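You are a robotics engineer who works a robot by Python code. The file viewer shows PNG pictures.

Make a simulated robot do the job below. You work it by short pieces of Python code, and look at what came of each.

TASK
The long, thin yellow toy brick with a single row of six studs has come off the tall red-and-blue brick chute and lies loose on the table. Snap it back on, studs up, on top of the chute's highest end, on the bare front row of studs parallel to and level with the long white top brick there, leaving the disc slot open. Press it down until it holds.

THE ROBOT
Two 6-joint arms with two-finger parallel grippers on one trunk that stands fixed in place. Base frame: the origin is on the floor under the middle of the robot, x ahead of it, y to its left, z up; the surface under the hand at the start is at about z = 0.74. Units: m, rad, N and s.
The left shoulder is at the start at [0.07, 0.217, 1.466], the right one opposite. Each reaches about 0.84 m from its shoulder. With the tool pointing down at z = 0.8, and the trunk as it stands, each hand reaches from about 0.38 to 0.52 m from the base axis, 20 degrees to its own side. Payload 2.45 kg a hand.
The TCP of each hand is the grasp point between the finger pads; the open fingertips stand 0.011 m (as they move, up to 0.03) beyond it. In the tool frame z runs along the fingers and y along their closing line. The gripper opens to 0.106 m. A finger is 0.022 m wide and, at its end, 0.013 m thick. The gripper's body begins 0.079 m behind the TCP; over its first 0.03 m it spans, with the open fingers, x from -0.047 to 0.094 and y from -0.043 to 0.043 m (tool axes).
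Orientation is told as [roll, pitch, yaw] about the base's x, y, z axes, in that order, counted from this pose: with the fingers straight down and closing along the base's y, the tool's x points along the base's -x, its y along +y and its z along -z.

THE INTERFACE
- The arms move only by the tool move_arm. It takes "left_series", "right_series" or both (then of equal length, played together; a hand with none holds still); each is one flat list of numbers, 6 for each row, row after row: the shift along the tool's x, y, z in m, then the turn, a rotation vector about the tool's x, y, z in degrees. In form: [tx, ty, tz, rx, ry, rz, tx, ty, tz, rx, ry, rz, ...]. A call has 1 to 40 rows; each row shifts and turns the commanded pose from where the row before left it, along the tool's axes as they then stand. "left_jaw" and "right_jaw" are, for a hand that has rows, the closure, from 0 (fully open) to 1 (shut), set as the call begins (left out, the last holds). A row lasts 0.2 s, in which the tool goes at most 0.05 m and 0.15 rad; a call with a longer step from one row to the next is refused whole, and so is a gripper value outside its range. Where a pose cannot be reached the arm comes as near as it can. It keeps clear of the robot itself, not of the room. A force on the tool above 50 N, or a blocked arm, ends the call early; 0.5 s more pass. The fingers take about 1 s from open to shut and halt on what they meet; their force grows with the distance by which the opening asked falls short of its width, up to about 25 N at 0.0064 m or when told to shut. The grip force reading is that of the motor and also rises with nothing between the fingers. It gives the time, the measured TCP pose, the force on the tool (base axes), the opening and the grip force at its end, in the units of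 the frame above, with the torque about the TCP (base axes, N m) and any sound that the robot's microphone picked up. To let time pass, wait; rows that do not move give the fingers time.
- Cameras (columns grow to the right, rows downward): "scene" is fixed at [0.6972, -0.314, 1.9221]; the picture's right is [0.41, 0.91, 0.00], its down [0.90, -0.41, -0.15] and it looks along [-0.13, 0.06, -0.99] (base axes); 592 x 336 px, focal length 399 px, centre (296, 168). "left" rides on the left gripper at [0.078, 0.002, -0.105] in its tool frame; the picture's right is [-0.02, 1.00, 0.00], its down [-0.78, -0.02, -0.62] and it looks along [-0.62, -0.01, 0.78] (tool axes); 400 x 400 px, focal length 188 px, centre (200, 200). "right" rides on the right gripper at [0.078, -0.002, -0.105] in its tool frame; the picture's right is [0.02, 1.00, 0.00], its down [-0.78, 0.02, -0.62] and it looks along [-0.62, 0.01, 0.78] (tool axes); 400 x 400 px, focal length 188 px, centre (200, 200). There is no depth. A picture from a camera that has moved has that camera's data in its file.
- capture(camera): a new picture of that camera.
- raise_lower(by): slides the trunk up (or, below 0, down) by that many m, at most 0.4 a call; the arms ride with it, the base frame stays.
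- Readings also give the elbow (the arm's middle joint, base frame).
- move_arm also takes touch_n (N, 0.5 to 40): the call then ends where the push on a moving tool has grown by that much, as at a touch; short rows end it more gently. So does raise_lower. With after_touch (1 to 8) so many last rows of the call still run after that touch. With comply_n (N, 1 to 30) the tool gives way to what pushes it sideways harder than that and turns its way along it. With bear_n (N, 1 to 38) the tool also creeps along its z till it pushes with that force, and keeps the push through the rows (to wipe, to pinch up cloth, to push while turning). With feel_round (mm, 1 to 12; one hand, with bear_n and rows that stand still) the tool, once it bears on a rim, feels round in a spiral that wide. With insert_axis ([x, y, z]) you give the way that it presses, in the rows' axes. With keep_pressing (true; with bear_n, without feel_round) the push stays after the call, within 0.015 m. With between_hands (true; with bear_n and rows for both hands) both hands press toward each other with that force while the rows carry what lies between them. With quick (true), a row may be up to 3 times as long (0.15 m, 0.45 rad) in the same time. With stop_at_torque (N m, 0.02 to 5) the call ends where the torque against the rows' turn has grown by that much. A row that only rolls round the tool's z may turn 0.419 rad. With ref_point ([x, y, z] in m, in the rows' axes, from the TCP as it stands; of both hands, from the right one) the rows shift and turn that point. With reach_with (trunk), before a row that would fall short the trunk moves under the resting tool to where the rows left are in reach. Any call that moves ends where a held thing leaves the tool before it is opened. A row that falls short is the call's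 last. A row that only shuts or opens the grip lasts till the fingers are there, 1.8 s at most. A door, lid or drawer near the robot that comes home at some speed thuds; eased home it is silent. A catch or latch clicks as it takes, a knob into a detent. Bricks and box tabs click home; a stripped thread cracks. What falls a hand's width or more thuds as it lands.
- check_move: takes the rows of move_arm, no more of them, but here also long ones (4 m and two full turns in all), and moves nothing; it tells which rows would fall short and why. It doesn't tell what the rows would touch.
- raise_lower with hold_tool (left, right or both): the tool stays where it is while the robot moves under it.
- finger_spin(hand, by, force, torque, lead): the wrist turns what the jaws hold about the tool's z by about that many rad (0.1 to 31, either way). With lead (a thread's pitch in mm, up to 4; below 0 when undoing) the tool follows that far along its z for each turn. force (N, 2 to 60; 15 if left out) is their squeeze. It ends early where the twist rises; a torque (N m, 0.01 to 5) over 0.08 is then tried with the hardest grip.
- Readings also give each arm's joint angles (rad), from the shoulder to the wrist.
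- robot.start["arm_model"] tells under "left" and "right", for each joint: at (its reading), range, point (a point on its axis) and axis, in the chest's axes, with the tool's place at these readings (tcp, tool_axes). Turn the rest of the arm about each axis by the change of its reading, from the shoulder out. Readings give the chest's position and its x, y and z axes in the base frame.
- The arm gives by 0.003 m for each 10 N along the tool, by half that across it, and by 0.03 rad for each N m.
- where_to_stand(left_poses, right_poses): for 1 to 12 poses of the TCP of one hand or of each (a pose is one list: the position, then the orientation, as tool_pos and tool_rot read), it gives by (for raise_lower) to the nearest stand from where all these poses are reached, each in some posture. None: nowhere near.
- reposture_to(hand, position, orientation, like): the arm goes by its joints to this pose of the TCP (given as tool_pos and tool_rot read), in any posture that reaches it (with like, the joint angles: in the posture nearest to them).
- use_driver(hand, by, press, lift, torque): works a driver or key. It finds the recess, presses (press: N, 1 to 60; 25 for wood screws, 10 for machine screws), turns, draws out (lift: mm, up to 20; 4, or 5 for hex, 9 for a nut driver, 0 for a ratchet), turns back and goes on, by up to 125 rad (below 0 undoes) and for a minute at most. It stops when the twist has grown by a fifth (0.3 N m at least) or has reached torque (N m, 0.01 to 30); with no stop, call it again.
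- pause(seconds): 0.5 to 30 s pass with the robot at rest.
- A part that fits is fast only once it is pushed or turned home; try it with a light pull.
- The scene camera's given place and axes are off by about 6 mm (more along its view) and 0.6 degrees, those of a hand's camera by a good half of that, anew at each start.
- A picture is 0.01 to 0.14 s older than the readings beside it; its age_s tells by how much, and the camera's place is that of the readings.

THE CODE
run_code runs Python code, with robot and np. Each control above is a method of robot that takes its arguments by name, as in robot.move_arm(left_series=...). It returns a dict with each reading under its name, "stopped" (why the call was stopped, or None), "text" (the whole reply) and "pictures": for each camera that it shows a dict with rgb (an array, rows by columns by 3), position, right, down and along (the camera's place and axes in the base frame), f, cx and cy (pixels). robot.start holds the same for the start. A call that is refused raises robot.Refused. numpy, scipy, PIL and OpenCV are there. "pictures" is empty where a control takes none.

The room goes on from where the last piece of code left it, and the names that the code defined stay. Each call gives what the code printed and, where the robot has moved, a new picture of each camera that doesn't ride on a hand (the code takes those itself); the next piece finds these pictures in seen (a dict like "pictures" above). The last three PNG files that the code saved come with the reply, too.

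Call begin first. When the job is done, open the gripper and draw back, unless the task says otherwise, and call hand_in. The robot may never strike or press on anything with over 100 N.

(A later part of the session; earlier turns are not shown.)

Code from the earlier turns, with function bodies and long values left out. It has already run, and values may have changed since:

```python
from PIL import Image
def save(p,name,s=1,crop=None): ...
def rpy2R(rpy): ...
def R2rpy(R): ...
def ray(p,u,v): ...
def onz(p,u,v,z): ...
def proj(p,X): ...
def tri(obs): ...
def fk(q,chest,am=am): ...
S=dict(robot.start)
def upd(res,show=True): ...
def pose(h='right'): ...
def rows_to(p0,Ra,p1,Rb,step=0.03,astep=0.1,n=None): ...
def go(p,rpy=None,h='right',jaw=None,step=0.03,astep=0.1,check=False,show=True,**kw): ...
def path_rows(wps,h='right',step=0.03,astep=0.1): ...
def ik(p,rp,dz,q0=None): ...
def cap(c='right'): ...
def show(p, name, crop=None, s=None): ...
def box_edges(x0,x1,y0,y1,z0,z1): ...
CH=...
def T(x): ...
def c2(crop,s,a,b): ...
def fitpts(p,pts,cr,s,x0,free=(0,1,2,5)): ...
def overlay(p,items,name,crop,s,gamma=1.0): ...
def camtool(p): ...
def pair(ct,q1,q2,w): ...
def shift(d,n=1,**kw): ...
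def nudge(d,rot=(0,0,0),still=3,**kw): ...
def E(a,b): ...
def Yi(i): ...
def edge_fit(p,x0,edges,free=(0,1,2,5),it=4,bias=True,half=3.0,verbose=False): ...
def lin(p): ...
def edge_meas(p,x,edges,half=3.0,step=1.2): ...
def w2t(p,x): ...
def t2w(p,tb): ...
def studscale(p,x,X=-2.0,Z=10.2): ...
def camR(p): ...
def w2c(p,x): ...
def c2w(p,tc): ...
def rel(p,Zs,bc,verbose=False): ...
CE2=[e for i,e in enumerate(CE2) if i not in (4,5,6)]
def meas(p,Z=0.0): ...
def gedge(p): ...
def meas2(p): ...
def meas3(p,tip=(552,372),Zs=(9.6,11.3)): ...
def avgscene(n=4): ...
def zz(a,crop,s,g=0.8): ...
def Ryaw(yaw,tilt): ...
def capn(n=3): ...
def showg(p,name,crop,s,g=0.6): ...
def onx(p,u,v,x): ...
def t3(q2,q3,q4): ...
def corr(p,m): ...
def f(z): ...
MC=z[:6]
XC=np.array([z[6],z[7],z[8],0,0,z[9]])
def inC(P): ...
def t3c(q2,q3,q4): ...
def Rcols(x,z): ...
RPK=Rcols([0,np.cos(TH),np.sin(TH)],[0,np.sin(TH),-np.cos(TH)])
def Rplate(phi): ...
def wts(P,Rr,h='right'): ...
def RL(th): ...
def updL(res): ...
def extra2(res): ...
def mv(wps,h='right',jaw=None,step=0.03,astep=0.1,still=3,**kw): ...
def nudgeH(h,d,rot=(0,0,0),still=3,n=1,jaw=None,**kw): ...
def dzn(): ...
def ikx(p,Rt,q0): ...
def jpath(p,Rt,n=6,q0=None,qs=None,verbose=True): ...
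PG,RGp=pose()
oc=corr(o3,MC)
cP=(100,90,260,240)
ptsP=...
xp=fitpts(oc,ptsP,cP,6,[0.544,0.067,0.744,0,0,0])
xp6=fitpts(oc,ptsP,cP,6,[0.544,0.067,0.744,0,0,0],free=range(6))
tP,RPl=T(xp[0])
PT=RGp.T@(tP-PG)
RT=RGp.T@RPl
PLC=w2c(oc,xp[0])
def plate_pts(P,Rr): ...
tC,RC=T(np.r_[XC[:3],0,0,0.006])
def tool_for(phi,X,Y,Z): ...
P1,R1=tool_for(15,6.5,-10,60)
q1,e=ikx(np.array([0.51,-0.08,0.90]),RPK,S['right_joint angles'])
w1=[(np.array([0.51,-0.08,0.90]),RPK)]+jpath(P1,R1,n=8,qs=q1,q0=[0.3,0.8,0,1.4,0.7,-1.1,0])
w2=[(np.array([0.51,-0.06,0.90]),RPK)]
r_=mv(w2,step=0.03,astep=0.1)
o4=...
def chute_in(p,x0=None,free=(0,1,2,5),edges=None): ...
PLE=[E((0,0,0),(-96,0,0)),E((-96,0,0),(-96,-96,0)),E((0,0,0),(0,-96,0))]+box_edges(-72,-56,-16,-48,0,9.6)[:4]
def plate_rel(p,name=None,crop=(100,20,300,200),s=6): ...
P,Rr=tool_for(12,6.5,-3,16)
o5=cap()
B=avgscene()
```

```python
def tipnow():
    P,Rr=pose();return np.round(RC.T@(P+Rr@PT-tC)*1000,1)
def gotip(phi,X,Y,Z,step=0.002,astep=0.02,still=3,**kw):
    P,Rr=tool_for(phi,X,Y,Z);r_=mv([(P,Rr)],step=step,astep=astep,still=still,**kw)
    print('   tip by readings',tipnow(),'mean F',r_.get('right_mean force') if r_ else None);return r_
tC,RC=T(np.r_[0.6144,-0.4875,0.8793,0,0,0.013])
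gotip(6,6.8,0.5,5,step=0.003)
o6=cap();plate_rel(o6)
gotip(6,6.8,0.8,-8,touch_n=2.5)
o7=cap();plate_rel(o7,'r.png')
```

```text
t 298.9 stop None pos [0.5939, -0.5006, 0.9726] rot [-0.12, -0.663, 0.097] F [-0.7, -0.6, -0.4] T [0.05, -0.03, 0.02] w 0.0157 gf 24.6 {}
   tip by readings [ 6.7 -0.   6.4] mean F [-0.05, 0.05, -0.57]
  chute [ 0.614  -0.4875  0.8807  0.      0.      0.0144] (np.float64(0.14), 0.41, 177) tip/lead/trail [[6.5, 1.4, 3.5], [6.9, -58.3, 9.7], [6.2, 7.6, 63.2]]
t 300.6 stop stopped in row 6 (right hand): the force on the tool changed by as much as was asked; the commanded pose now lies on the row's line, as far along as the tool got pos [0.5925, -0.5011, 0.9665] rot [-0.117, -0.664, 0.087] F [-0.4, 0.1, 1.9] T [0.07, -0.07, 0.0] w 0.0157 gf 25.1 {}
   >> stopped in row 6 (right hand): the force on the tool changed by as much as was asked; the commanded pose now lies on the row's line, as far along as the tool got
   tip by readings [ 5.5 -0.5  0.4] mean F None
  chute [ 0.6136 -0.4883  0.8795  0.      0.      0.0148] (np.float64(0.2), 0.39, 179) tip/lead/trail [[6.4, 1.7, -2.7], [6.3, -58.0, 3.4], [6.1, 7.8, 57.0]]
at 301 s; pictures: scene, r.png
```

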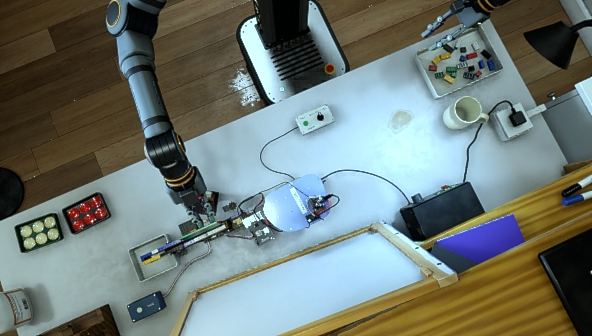

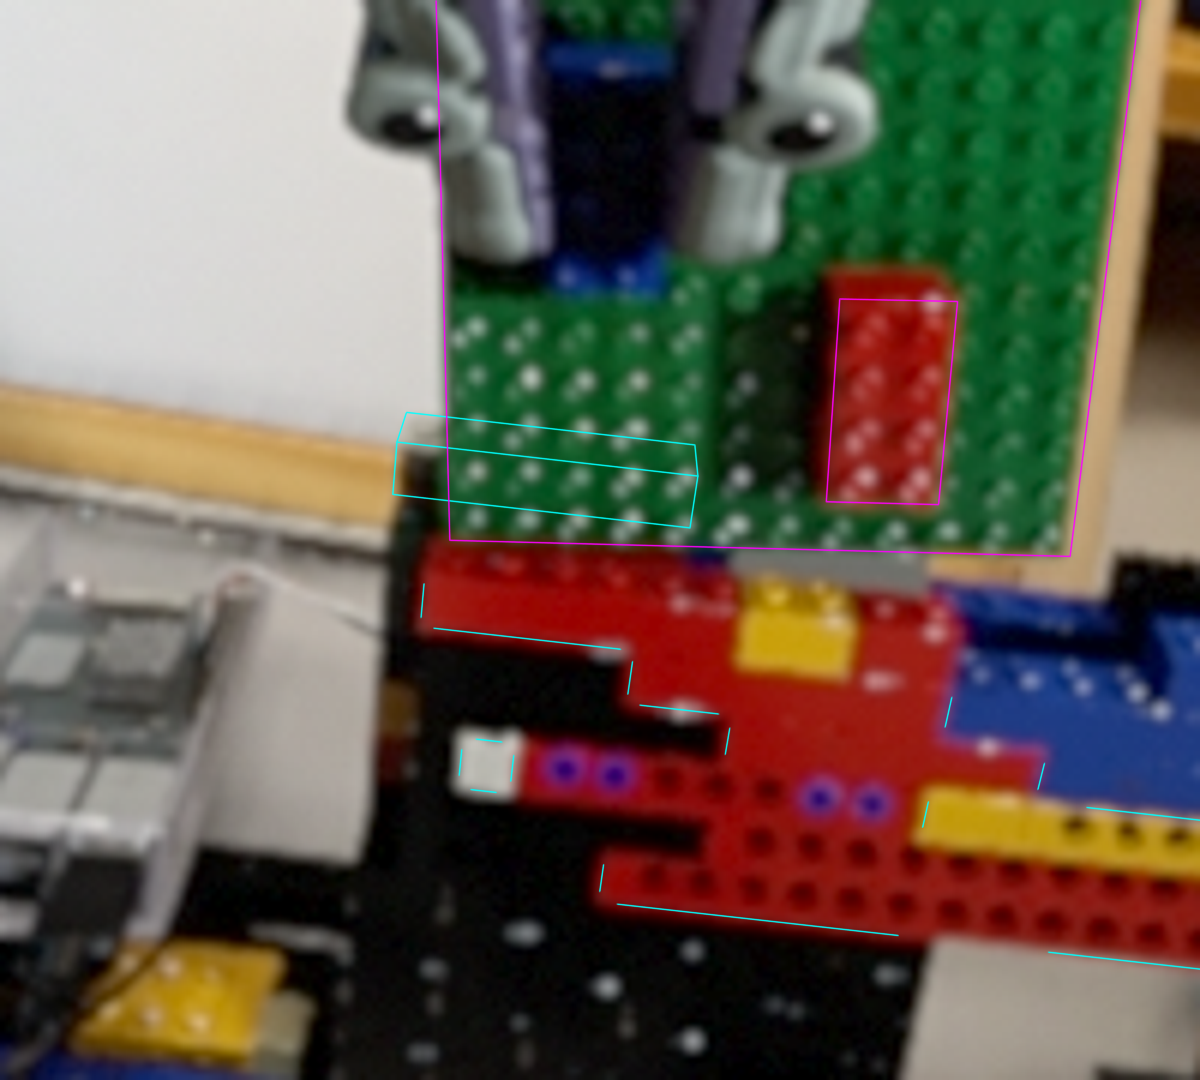

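```python
nudgeH('right',[0,0,0.004],still=2)
gotip(6,9.0,0.0,3)
o8=cap();plate_rel(o8)
gotip(6,9.0,0.0,-8,touch_n=2.5,step=0.0015)
o9=cap();plate_rel(o9,'r.png')
B=avgscene();Image.fromarray(zz(B,(160,195,260,265),10)).save('s.png')
```

```text
t 301.4 stop None pos [0.5937, -0.4999, 0.9716] rot [-0.118, -0.662, 0.087] F [-0.2, -0.2, 0.1] T [0.01, -0.02, 0.0] w 0.0157 gf 25.5 {}
   mean [-0.1, -0.2, -0.39]
t 302.5 stop None pos [0.5947, -0.4997, 0.9687] rot [-0.112, -0.654, 0.084] F [0.3, 0.4, -0.2] T [0.03, 0.03, -0.01] w 0.0157 gf 25.1 {}
   tip by readings [6.8 1.1 2.4] mean F [0.31, 0.54, -0.78]
  chute [ 0.6145 -0.4875  0.881   0.      0.      0.0131] (np.float64(0.21), 0.4, 177) tip/lead/trail [[7.3, 1.9, -0.9], [7.3, -57.8, 5.0], [7.8, 7.8, 58.8]]
t 304.9 stop None pos [0.5971, -0.5018, 0.9576] rot [-0.115, -0.66, 0.085] F [-0.4, 0.2, -0.5] T [0.01, 0.0, -0.02] w 0.0157 gf 25.2 {}
   tip by readings [ 9.7 -1.2 -8.6] mean F [0.21, -0.09, -0.19]
  chute [ 0.6145 -0.4875  0.8797  0.      0.      0.0166] (np.float64(0.15), 0.46, 184) tip/lead/trail [[10.1, 0.2, -10.9], [10.0, -59.5, -4.9], [10.0, 6.2, 48.7]]
at 305 s; pictures: scene, r.png, s.png
```

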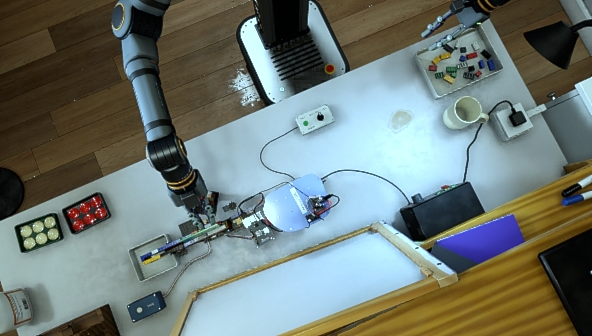

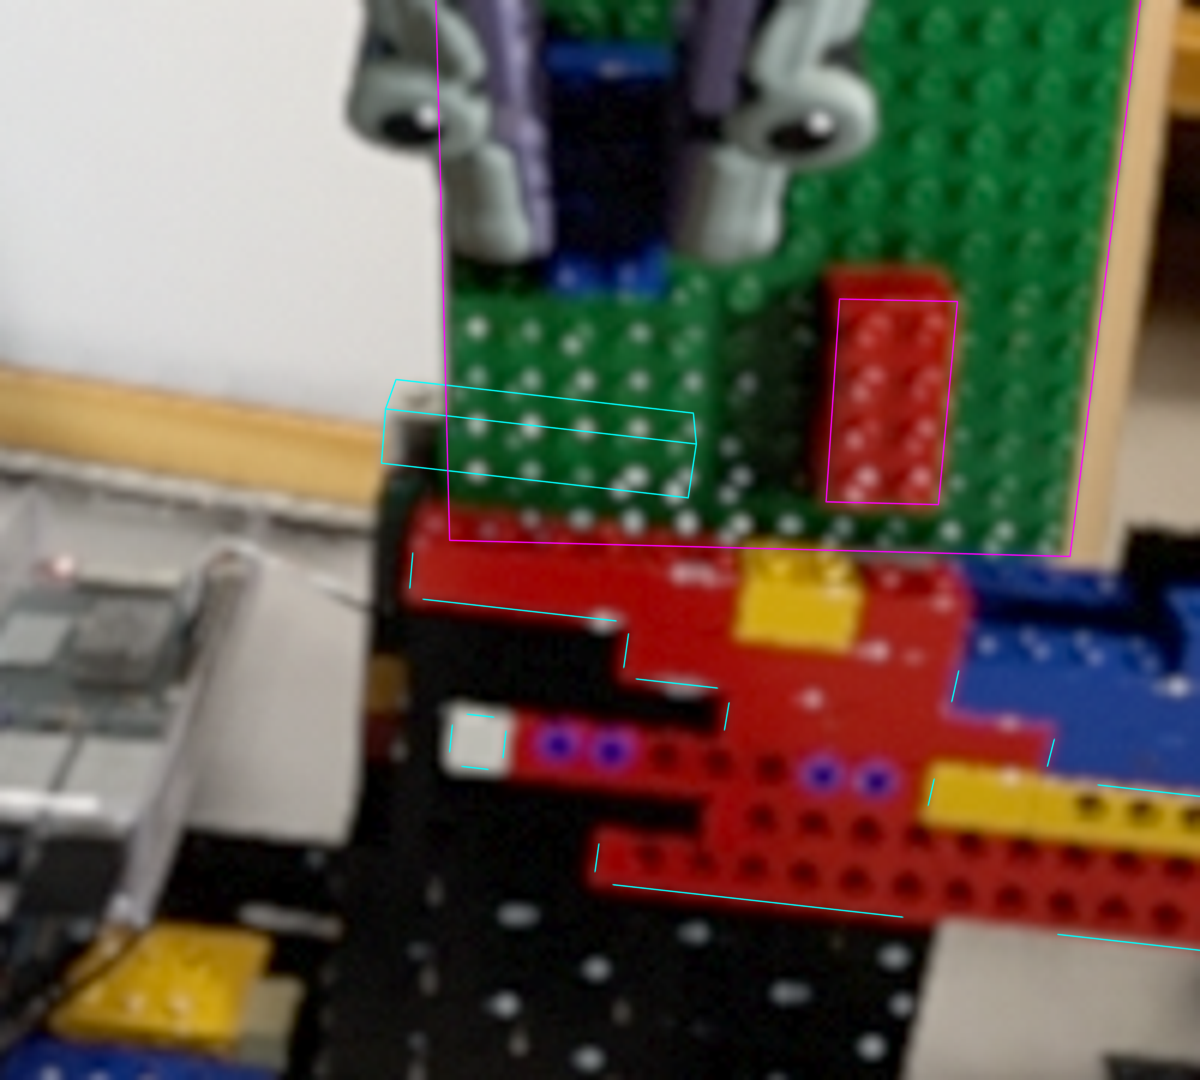

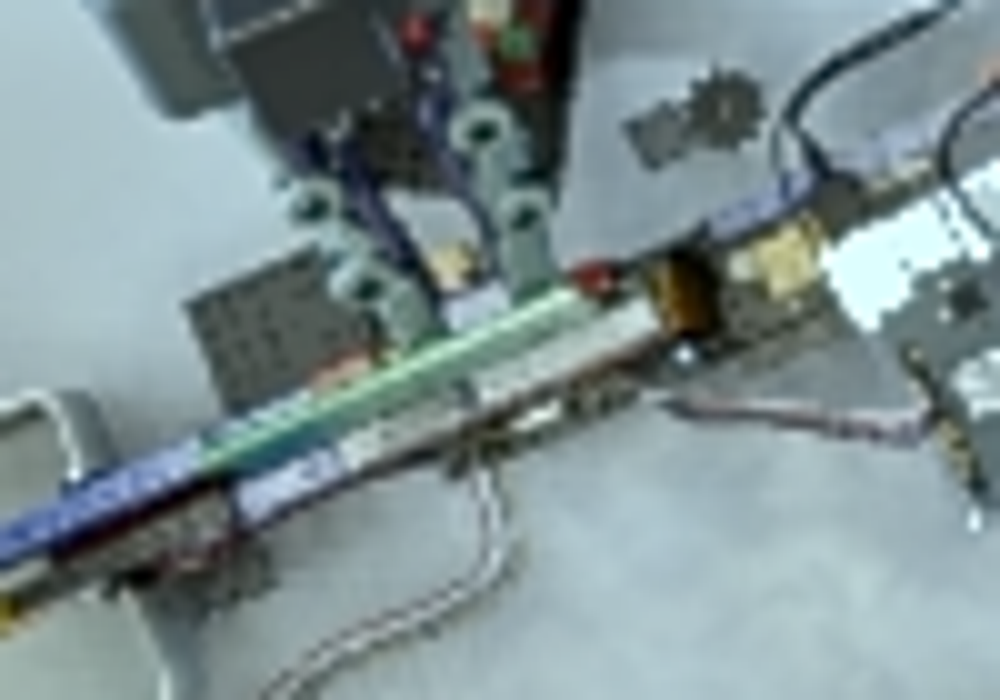

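```python
def dtip(d,dphi=0,n=None,still=3,**kw):
    # shift the tip by d (mm, chute frame) and turn the plate by dphi (deg) about the tip
    P,Rr=pose();tip=P+Rr@PT;dR=RC@Rplate(np.radians(dphi))@Rplate(0).T@RC.T
    R2=dR@Rr;P2=tip+RC@np.array(d,float)/1000-R2@PT
    if n is None: n=int(max(1,np.ceil(np.linalg.norm(d)/1.5),np.ceil(abs(dphi)/1.5)))
    res=robot.move_arm(right_series=rows_to(P,Rr,P2,R2,n=n)+[0.]*6*still,**kw);upd(res,False)
    print('t',res['time_s'],'stop',bool(res['stopped']),'tip',tipnow(),'F',res.get('right_mean force',res['right_contact_force']),'T',res['right_ft_torque'],'w',res['right_grip_width']);
    if not res['stopped']: extra2(res)
    return res
dtip([-0.3,0.8,-3])
for i in range(10):
    res=dtip([0,0,-1.3])
    if res['right_mean force'][2]>1.5: break
o10=cap();plate_rel(o10,'r.png')
```

```text
t 306.2 stop False tip [ 10.3  -0.8 -11. ] F [0.23, -0.14, -0.63] T [0.01, 0.03, 0.01] w 0.0157
t 307.1 stop False tip [ 10.9  -0.3 -12.3] F [0.13, 0.2, -0.08] T [-0.01, 0.0, -0.01] w 0.0157
t 308.0 stop False tip [ 11.3  -0.1 -12.7] F [-0.14, -0.15, 1.54] T [0.04, -0.06, 0.01] w 0.0157
  chute [ 0.6148 -0.4874  0.881   0.      0.      0.0141] (np.float64(0.19), 0.4, 186) tip/lead/trail [[9.8, 1.2, -16.0], [9.8, -58.5, -9.9], [9.7, 7.3, 43.7]]
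at 308 s; pictures: scene, r.png
```

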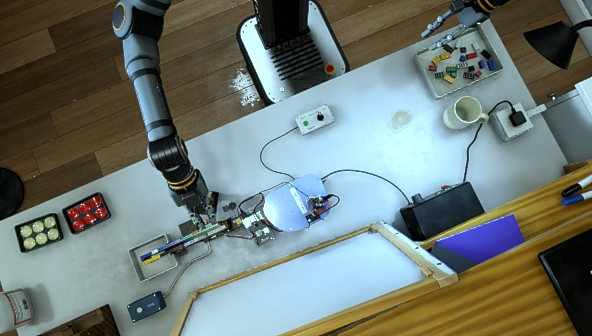

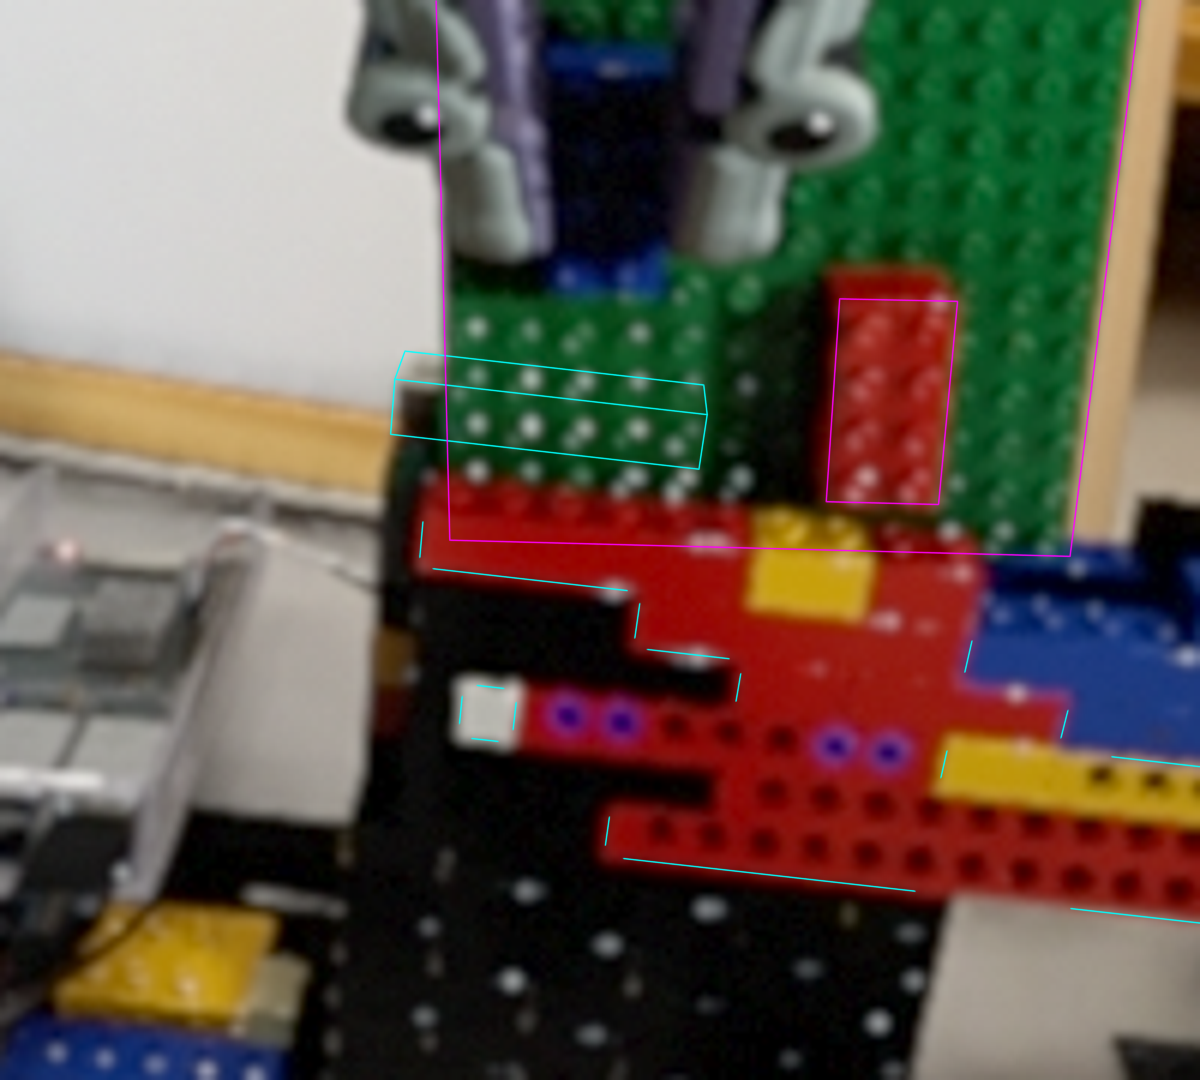

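```python
Fz=1.5
for i in range(8):
    dz=-0.19*2.5+float(np.clip((Fz-2.0)*0.4,-0.8,0.8))
    res=dtip([-0.1 if i<4 else 0,-2.5,dz],dphi=1.5)
    F=res['right_mean force'];Fz=F[2]
    if abs(F[1])>2.5 or abs(F[0])>1.5 or Fz>5: break
o11=cap();plate_rel(o11,'r.png')
B=avgscene();Image.fromarray(zz(B,(160,195,260,265),10)).save('s.png')
```

```text
t 309.1 stop False tip [ 10.3  -3.4 -14. ] F [0.19, 0.44, 2.13] T [0.07, -0.06, -0.01] w 0.0157
t 310.2 stop False tip [ 10.   -5.4 -14.4] F [0.16, 0.25, 2.42] T [0.04, -0.07, 0.04] w 0.0157
t 311.3 stop False tip [  9.9  -6.8 -15.2] F [0.03, 0.11, 3.03] T [0.03, -0.08, 0.02] w 0.0157
t 312.4 stop False tip [  9.6 -10.4 -15.4] F [0.02, 0.55, 1.22] T [0.06, -0.03, 0.02] w 0.0157
t 313.5 stop False tip [  9.2 -13.3 -14.7] F [0.34, 0.51, 1.01] T [0.03, 0.0, 0.03] w 0.0157
t 314.6 stop False tip [  9.  -15.5 -15.2] F [-0.21, -0.36, 0.53] T [0.0, 0.03, 0.02] w 0.0157
t 315.7 stop False tip [  8.8 -18.5 -16.8] F [-0.05, 0.29, 1.58] T [0.0, -0.05, -0.02] w 0.0157
t 316.8 stop False tip [ 10.  -18.8 -17.5] F [-0.94, 0.42, 2.36] T [0.02, 0.01, 0.0] w 0.0157
  chute [ 0.6152 -0.4859  0.8789  0.      0.      0.0154] (np.float64(0.2), 0.42, 185) tip/lead/trail [[9.9, -18.8, -20.4], [10.1, -76.0, -2.1], [9.7, -0.5, 36.7]]
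at 317 s; pictures: scene, r.png, s.png
```

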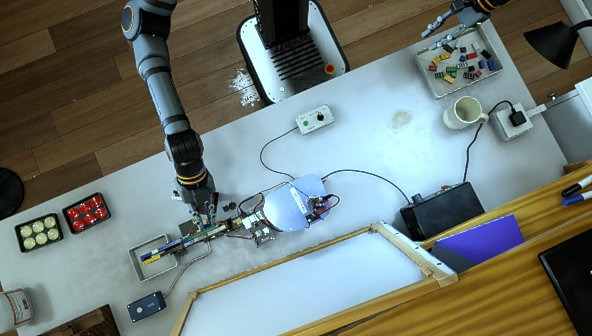

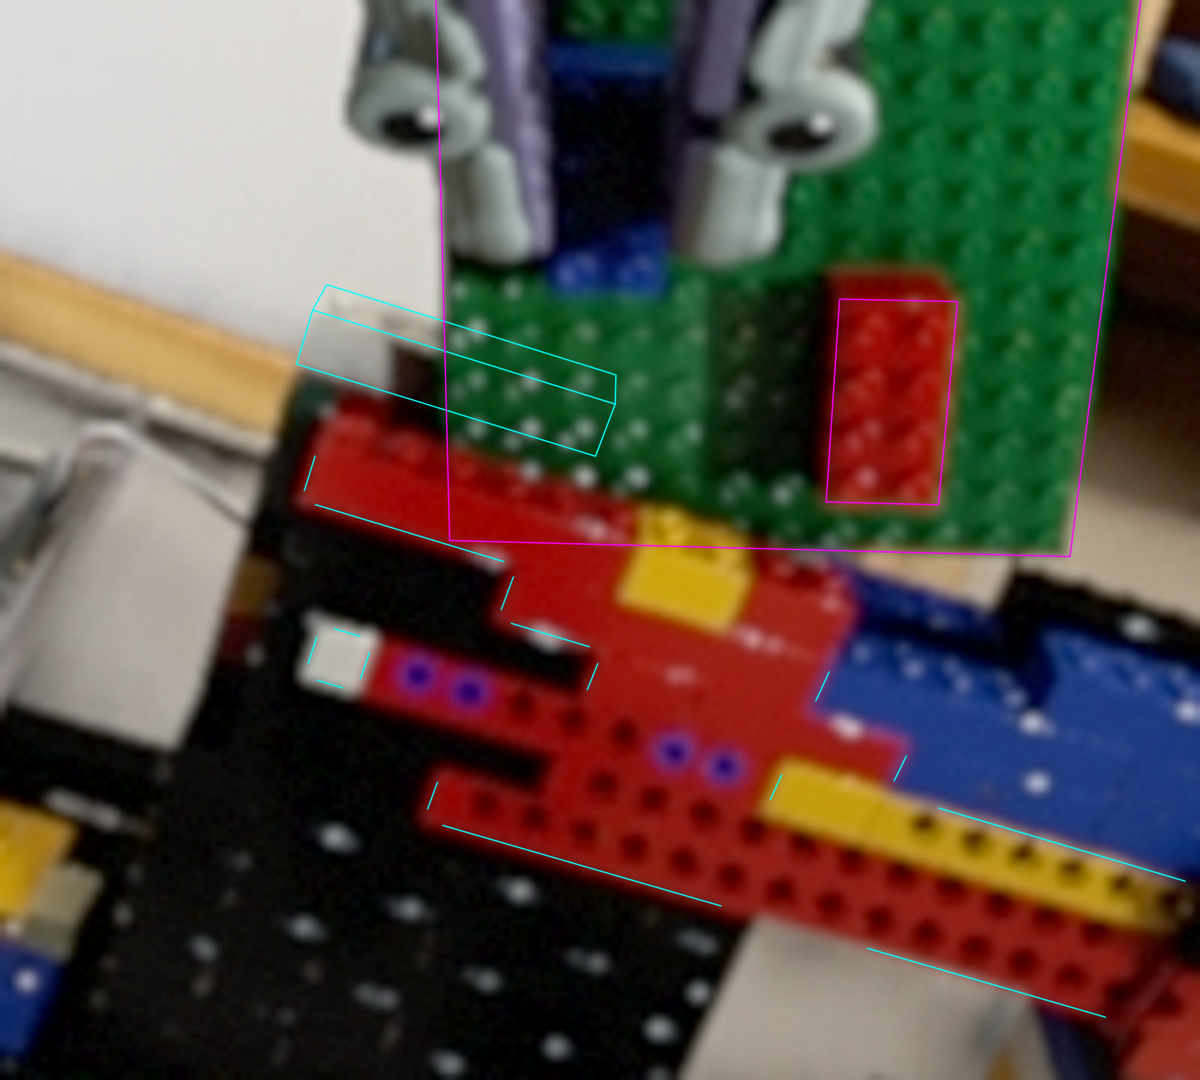

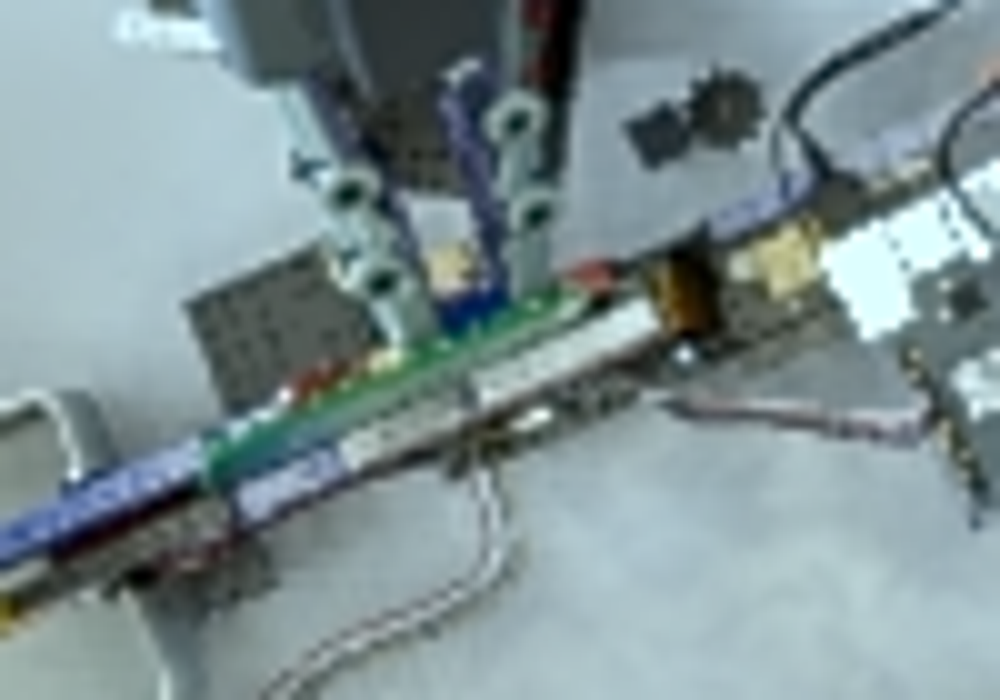

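```python
dtip([0,0,7])
dtip([0,13,0])
for i in range(12):
    res=dtip([0,0,-1.5])
    if res['right_mean force'][2]>1.0 or tipnow()[2]<-21.5: break
```

```text
t 318.5 stop False tip [  9.5 -20.8 -11.3] F [-0.01, -0.28, -0.38] T [0.01, -0.06, 0.02] w 0.0157
t 321.1 stop False tip [ 10.5  -9.1 -11.4] F [0.35, 0.1, -0.37] T [-0.01, 0.01, -0.01] w 0.0157
t 322.0 stop False tip [ 10.3  -7.2 -13.7] F [0.19, -0.02, -0.43] T [0.02, -0.01, 0.0] w 0.0157
t 322.9 stop False tip [ 11.   -7.9 -15.9] F [-0.31, 0.26, -0.36] T [0.01, 0.0, 0.0] w 0.0157
t 323.8 stop False tip [ 10.4  -6.6 -16.7] F [0.11, -0.31, -0.07] T [0.0, 0.04, 0.02] w 0.0157
t 324.9 stop False tip [  9.9  -7.  -16.6] F [0.1, 0.13, -0.43] T [-0.03, 0.02, -0.03] w 0.0157
t 325.7 stop False tip [  8.5  -6.  -18.9] F [0.42, -0.15, -0.02] T [0.01, -0.01, -0.03] w 0.0157
t 326.6 stop False tip [  8.1  -5.7 -21. ] F [0.15, -0.48, -0.74] T [-0.01, 0.0, 0.02] w 0.0157
t 327.5 stop False tip [  7.8  -7.7 -21.2] F [0.1, 0.06, 0.59] T [0.03, -0.06, 0.0] w 0.0157
t 328.4 stop False tip [  7.9  -7.4 -21.7] F [-0.03, 0.2, 2.33] T [-0.06, -0.05, -0.01] w 0.0157
at 328 s; pictures: scene
```

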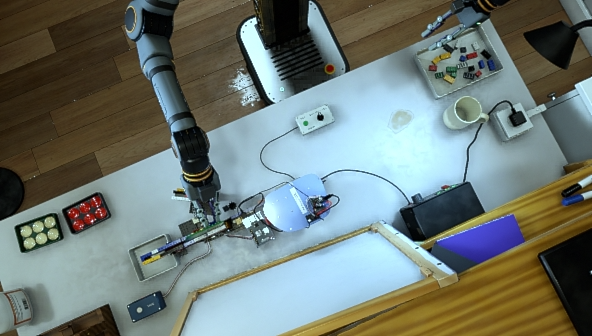

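```python
dtip([1,0,3])
dtip([0.5,-10,-1],dphi=16,n=12,touch_n=2.5)
def follow(Yt,depth=5.0,dphi=0,X=9.7):
    tp=tipnow();Zt=-13.3+0.19*Yt-depth
    return dtip([np.clip(0.6*(X-tp[0]),-1,1),Yt-tp[1],Zt-tp[2]],dphi=dphi,touch_n=2.5,still=3)
r_=follow(-28,4.5,dphi=4)
for Yt in (-42,-58,-75):
    if r_['stopped']: break
    r_=follow(Yt)
upd(robot.pause(seconds=0.6))
o12=cap();show(o12,'r.png',s=2.5)
B=avgscene();Image.fromarray(zz(B,(130,195,250,285),9)).save('s.png')
```

```text
t 329.8 stop False tip [  9.8  -7.6 -20.7] F [0.41, 0.09, -0.4] T [0.05, 0.01, -0.01] w 0.0157
t 332.9 stop False tip [ 11.1 -17.7 -23. ] F [-0.33, -0.14, -0.18] T [0.03, 0.0, 0.0] w 0.0157
t 335.2 stop False tip [  9.9 -27.4 -22.6] F [-0.09, -0.12, 0.27] T [0.02, 0.03, 0.0] w 0.0157
t 338.1 stop False tip [ 10.  -40.4 -25.1] F [0.71, 0.02, -0.28] T [0.01, 0.01, 0.03] w 0.0157
t 341.5 stop False tip [ 10.8 -58.7 -29.3] F [-0.16, -0.27, 0.03] T [-0.02, 0.02, 0.02] w 0.0157
t 344.7 stop False tip [  8.8 -75.5 -32.1] F [0.31, 0.45, 0.07] T [0.0, 0.0, 0.0] w 0.0157
t 345.3 stop None pos [0.5964, -0.5287, 0.9279] rot [-0.762, -0.515, 0.455] F [-0.5, 0.5, -0.5] T [-0.01, 0.02, 0.0] w 0.0157 gf 25.3 {}
at 345 s; pictures: scene, r.png, s.png
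```

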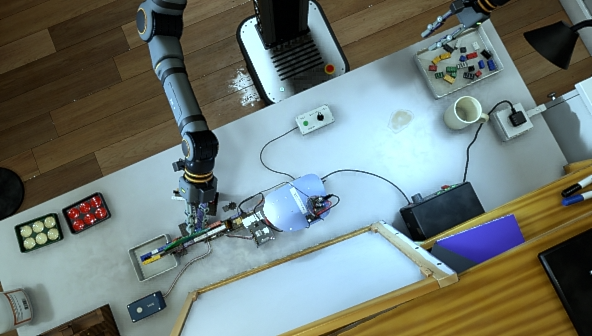

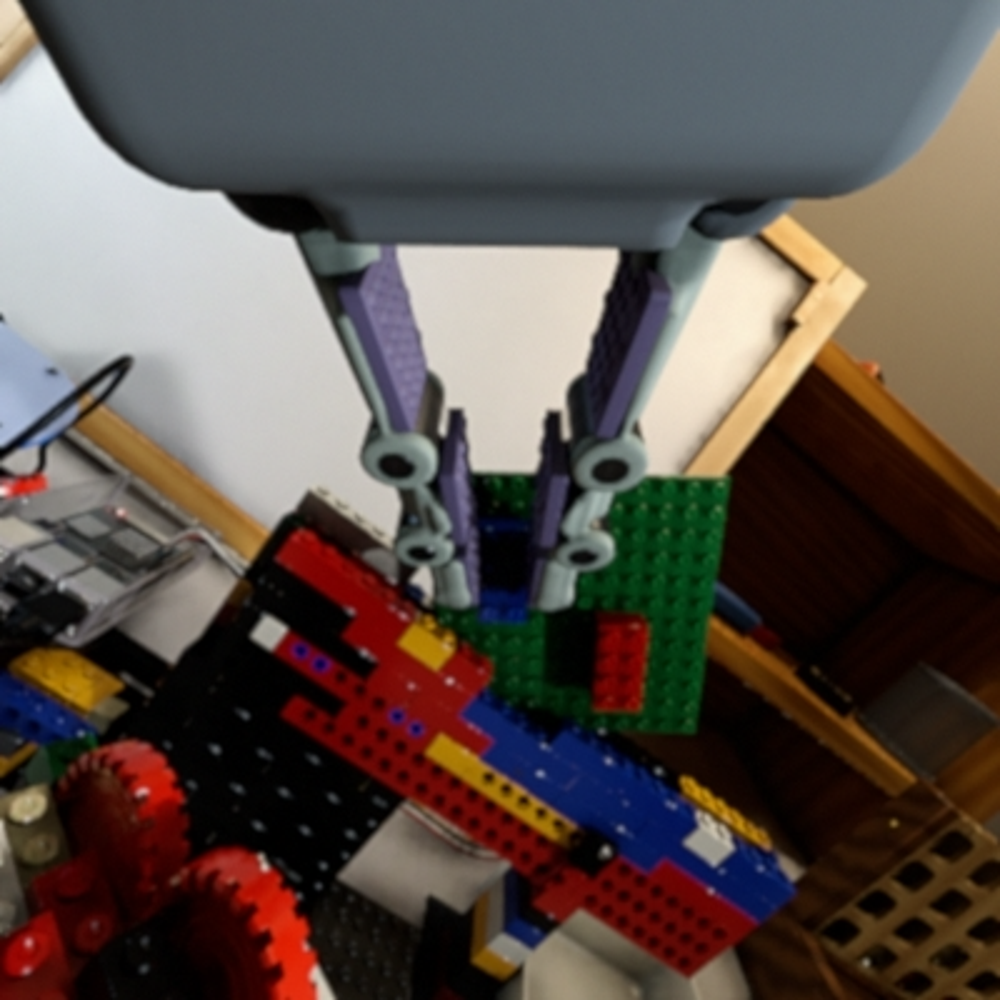

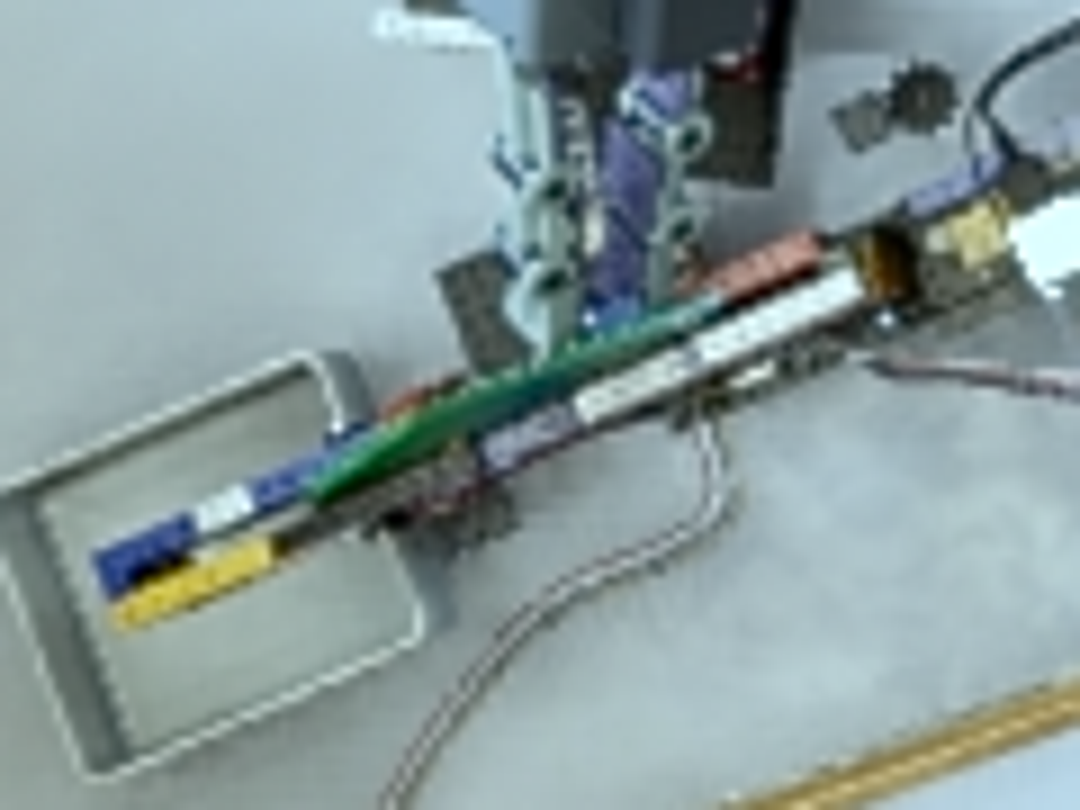

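```python
for Yt,dp in ((-95,5),(-113,4.5),(-128,4.5)):
    r_=follow(Yt,dp)
    if r_['stopped'] or np.linalg.norm(r_['right_mean force'])>1.8: break
upd(robot.pause(seconds=0.6))
o13=cap();show(o13,'r.png',s=2.5)
B=avgscene();Image.fromarray(zz(B,(120,205,230,290),9)).save('s.png')
```

```text
t 348.9 stop False tip [  9.4 -94.1 -37.4] F [0.1, -0.01, -0.45] T [0.01, 0.0, -0.01] w 0.0157
t 352.3 stop False tip [  10.  -115.2  -39.2] F [-0.29, 0.19, -0.18] T [0.01, -0.01, 0.0] w 0.0157
t 354.9 stop False tip [  10.8 -127.9  -41.5] F [-0.26, 0.11, -0.5] T [-0.01, 0.04, -0.04] w 0.0157
t 355.5 stop None pos [0.5992, -0.5807, 0.9184] rot [-0.763, -0.513, 0.453] F [-0.9, 0.2, -0.3] T [0.01, 0.03, 0.0] w 0.0157 gf 24.9 {}
at 356 s; pictures: scene, r.png, s.png
```

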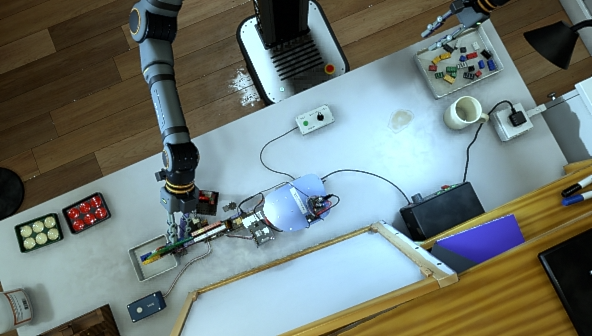

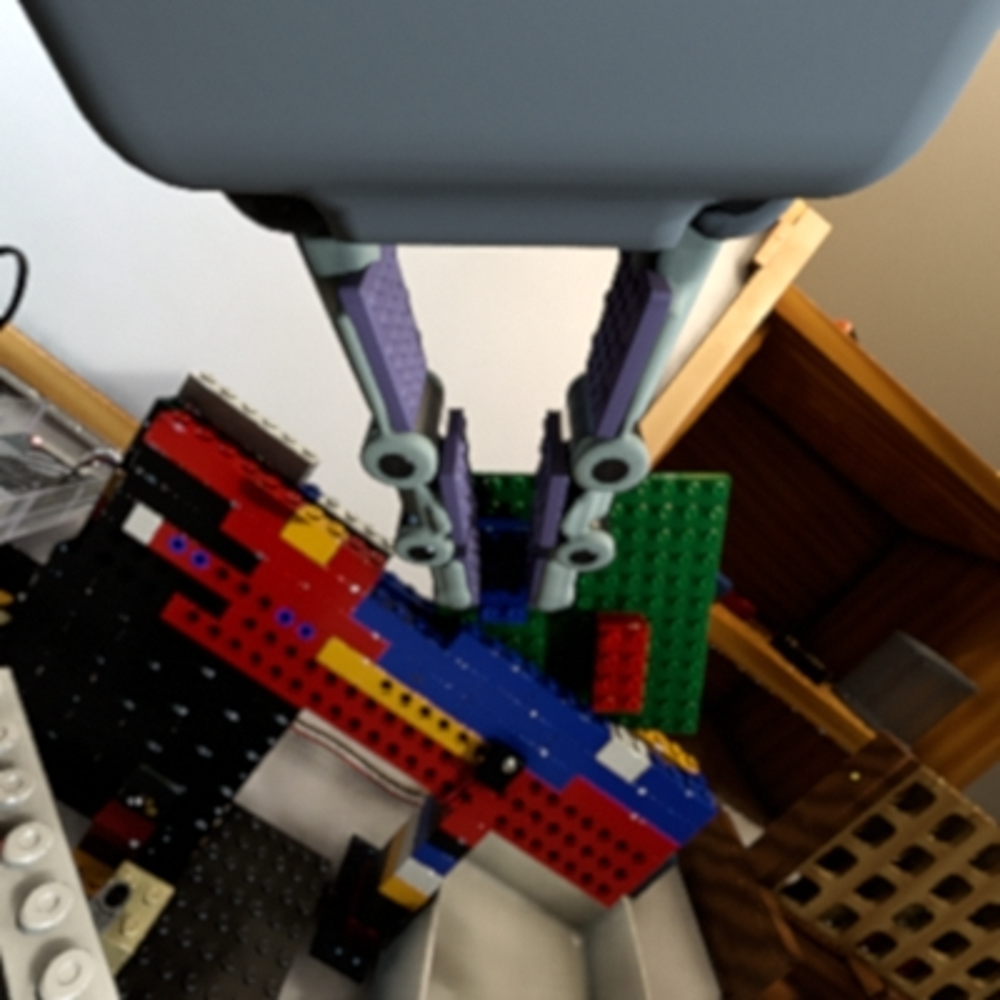

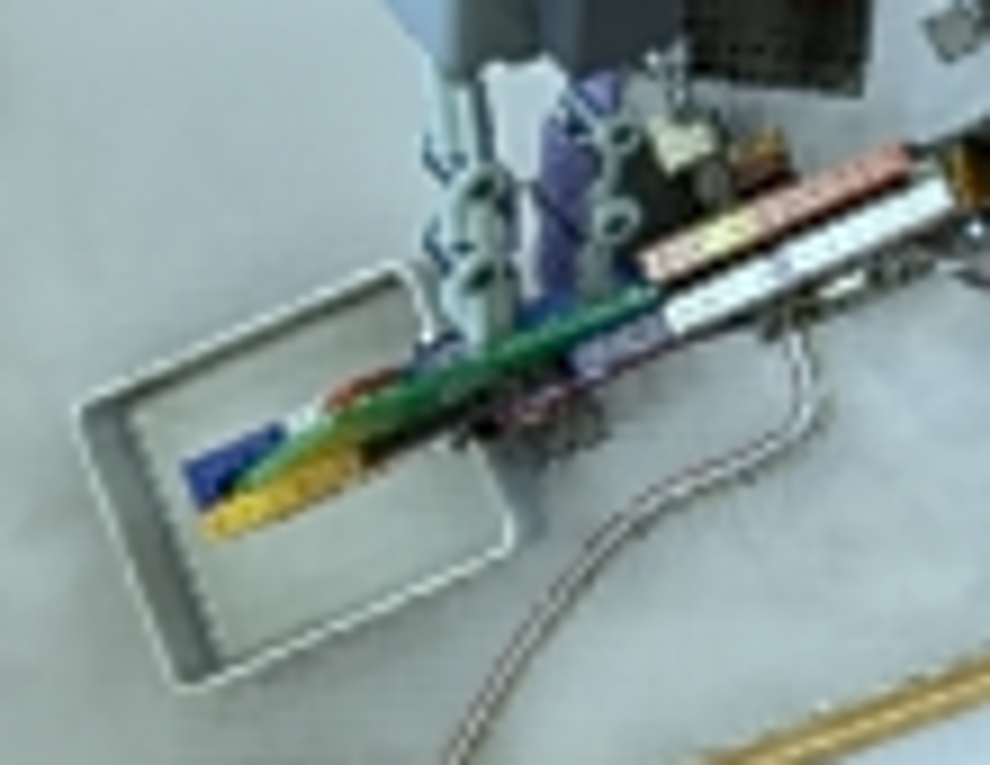

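```python
ims=[]
for Yt,Zt in ((-135,-42.5),(-141,-43.5),(-146,-44.2),(-150,-44.6)):
    tp=tipnow();r_=dtip([np.clip(0.5*(9.7-tp[0]),-.7,.7),Yt-tp[1],Zt-tp[2]],touch_n=2.5,still=4)
    p=cap();ims.append(np.array(Image.fromarray(p['rgb']).crop((110,0,250,130)).rotate(180).resize((560,520),Image.BICUBIC)))
    if r_['stopped'] or np.linalg.norm(r_['right_mean force'])>1.8: break
while len(ims)<4: ims.append(ims[-1]*0)
Image.fromarray(np.vstack([np.hstack(ims[:2]),np.hstack(ims[2:])])).save('r.png')
B=avgscene();Image.fromarray(zz(B,(120,205,230,290),9)).save('s.png')
```

```text
t 357.5 stop False tip [   9.6 -133.8  -41.8] F [-0.03, 0.53, -0.08] T [-0.01, -0.01, 0.02] w 0.0157
t 359.5 stop False tip [   9.1 -143.3  -43.2] F [0.05, 0.36, 0.87] T [-0.07, 0.0, 0.02] w 0.0157
t 361.1 stop False tip [   8.1 -144.6  -43.6] F [-0.46, 0.46, 1.59] T [-0.06, 0.01, 0.02] w 0.0157
t 362.9 stop False tip [   9.7 -149.2  -43.9] F [0.27, 1.11, 2.47] T [-0.17, -0.03, 0.06] w 0.0157
at 363 s; pictures: scene, r.png, s.png
```

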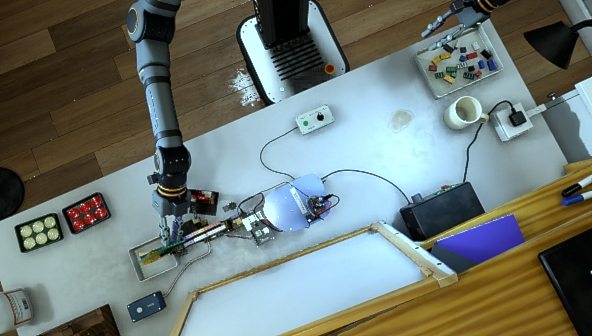

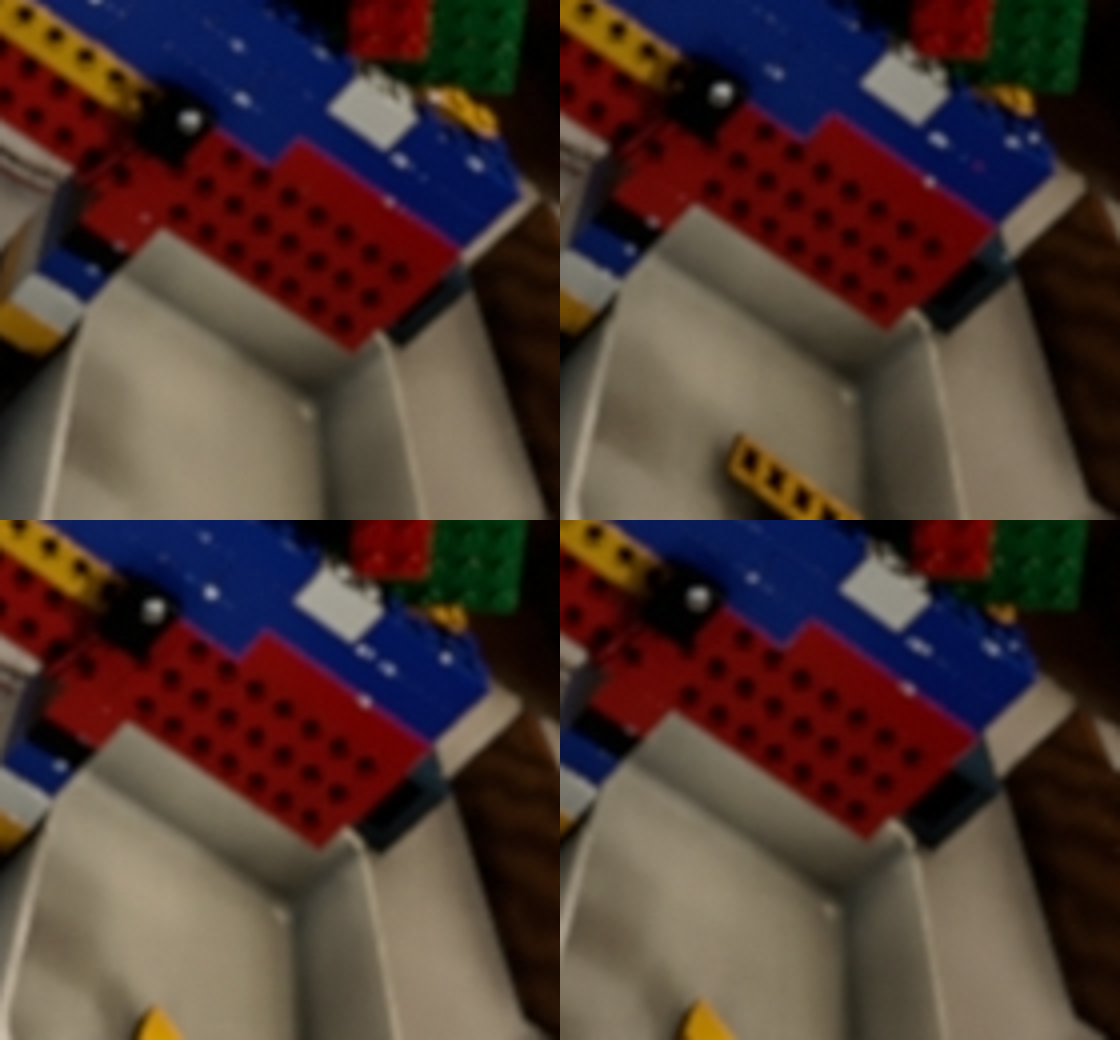

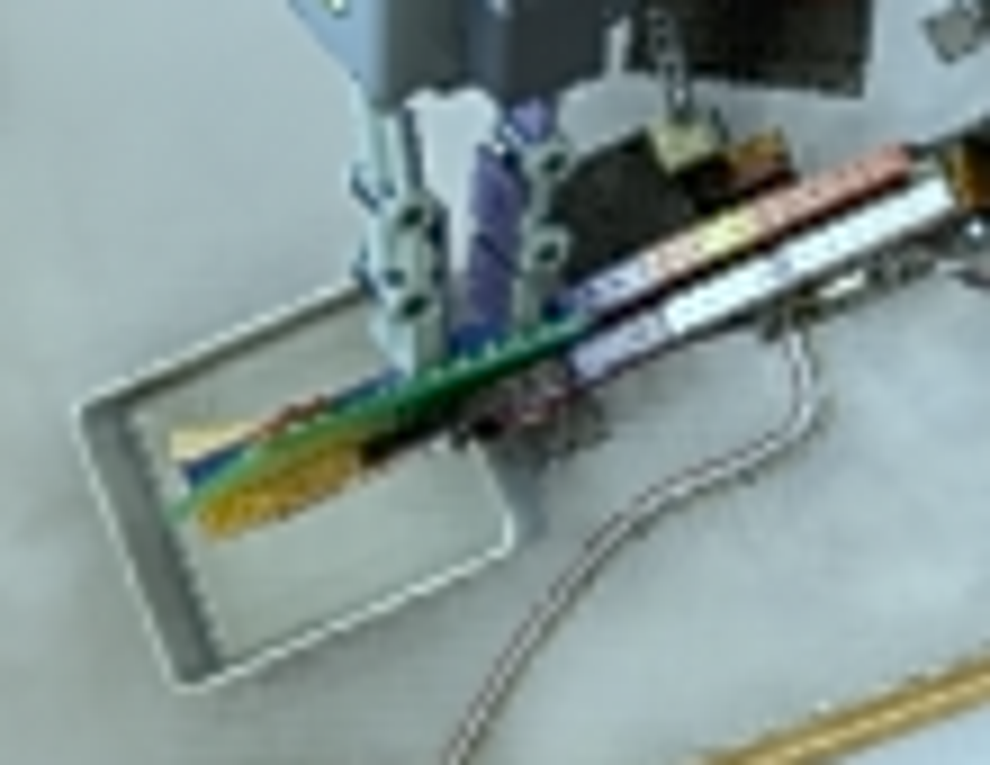

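```python
dtip([0,6,6],n=4)
dtip([0,20,25],n=10,touch_n=3,still=0)
dtip([0,25,50],n=8,still=2)
P1,R1=tool_for(15,6.5,-10,60)
wback=[(P1,R1)]+w2[::-1][1:]+[(PG+[0,0,0.03],RGp)]
r_=mv(wback[:5],step=0.03,astep=0.1,still=0)
if r_: r_=mv(wback[5:],step=0.03,astep=0.1)
if r_:
    upd(robot.pause(seconds=0.5))
    mv([(PG+[0,0,0.008],RGp)],step=0.006)
    nudgeH('right',[0,0,-0.013],n=10,still=0,touch_n=3)
    upd(robot.pause(seconds=0.6))
    o14=cap();show(o14,'r.png',s=2.5)
```

```text
t 364.4 stop False tip [  10.9 -143.4  -41.3] F [-0.89, -0.07, -0.42] T [-0.02, 0.04, -0.1] w 0.0157
t 366.9 stop False tip [  11.  -123.5  -16.6] F [0.2, 1.0, -0.9] T [0.03, 0.06, 0.0] w 0.0157
t 369.0 stop False tip [ 10.1 -98.9  33.9] F [-0.22, 0.03, -0.25] T [0.01, -0.04, 0.02] w 0.0157
t 373.5 stop None pos [0.5697, -0.3008, 1.0343] rot [0.518, 0.006, -0.816] F [0.8, -1.3, -0.3] T [-0.03, -0.04, -0.01] w 0.0157 gf 24.8 {}
t 378.3 stop None pos [0.5223, -0.0156, 0.8006] rot [0.006, 0.908, -1.561] F [0.2, 0.0, -0.9] T [0.0, -0.04, 0.01] w 0.0157 gf 24.6 {}
t 378.8 stop None pos [0.5225, -0.0158, 0.8007] rot [0.007, 0.906, -1.562] F [-0.5, -0.1, -0.4] T [-0.01, -0.02, -0.04] w 0.0157 gf 24.9 {}
t 380.3 stop None pos [0.5198, -0.0178, 0.779] rot [0.006, 0.906, -1.572] F [-1.1, 0.4, 0.3] T [0.02, 0.0, -0.02] w 0.0157 gf 24.8 {}
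t 382.8 stop stopped in row 10 (right hand): the force on the tool changed by as much as was asked; the commanded pose now lies on the row's line, as far along as the tool got pos [0.5209, -0.0183, 0.771] rot [0.003, 0.907, -1.572] F [-0.4, -0.2, 0.3] T [0.06, 0.01, 0.01] w 0.0157 gf 24.5 {}
   mean None
   >> stopped in row 10 (right hand): the force on the tool changed by as much as was asked; the commanded pose now lies on the row's line, as far along as the tool got
t 383.4 stop None pos [0.5204, -0.018, 0.771] rot [0.003, 0.907, -1.572] F [0.5, -0.4, 1.0] T [0.04, 0.0, 0.01] w 0.0157 gf 24.8 {}
at 383 s; pictures: scene, r.png
```

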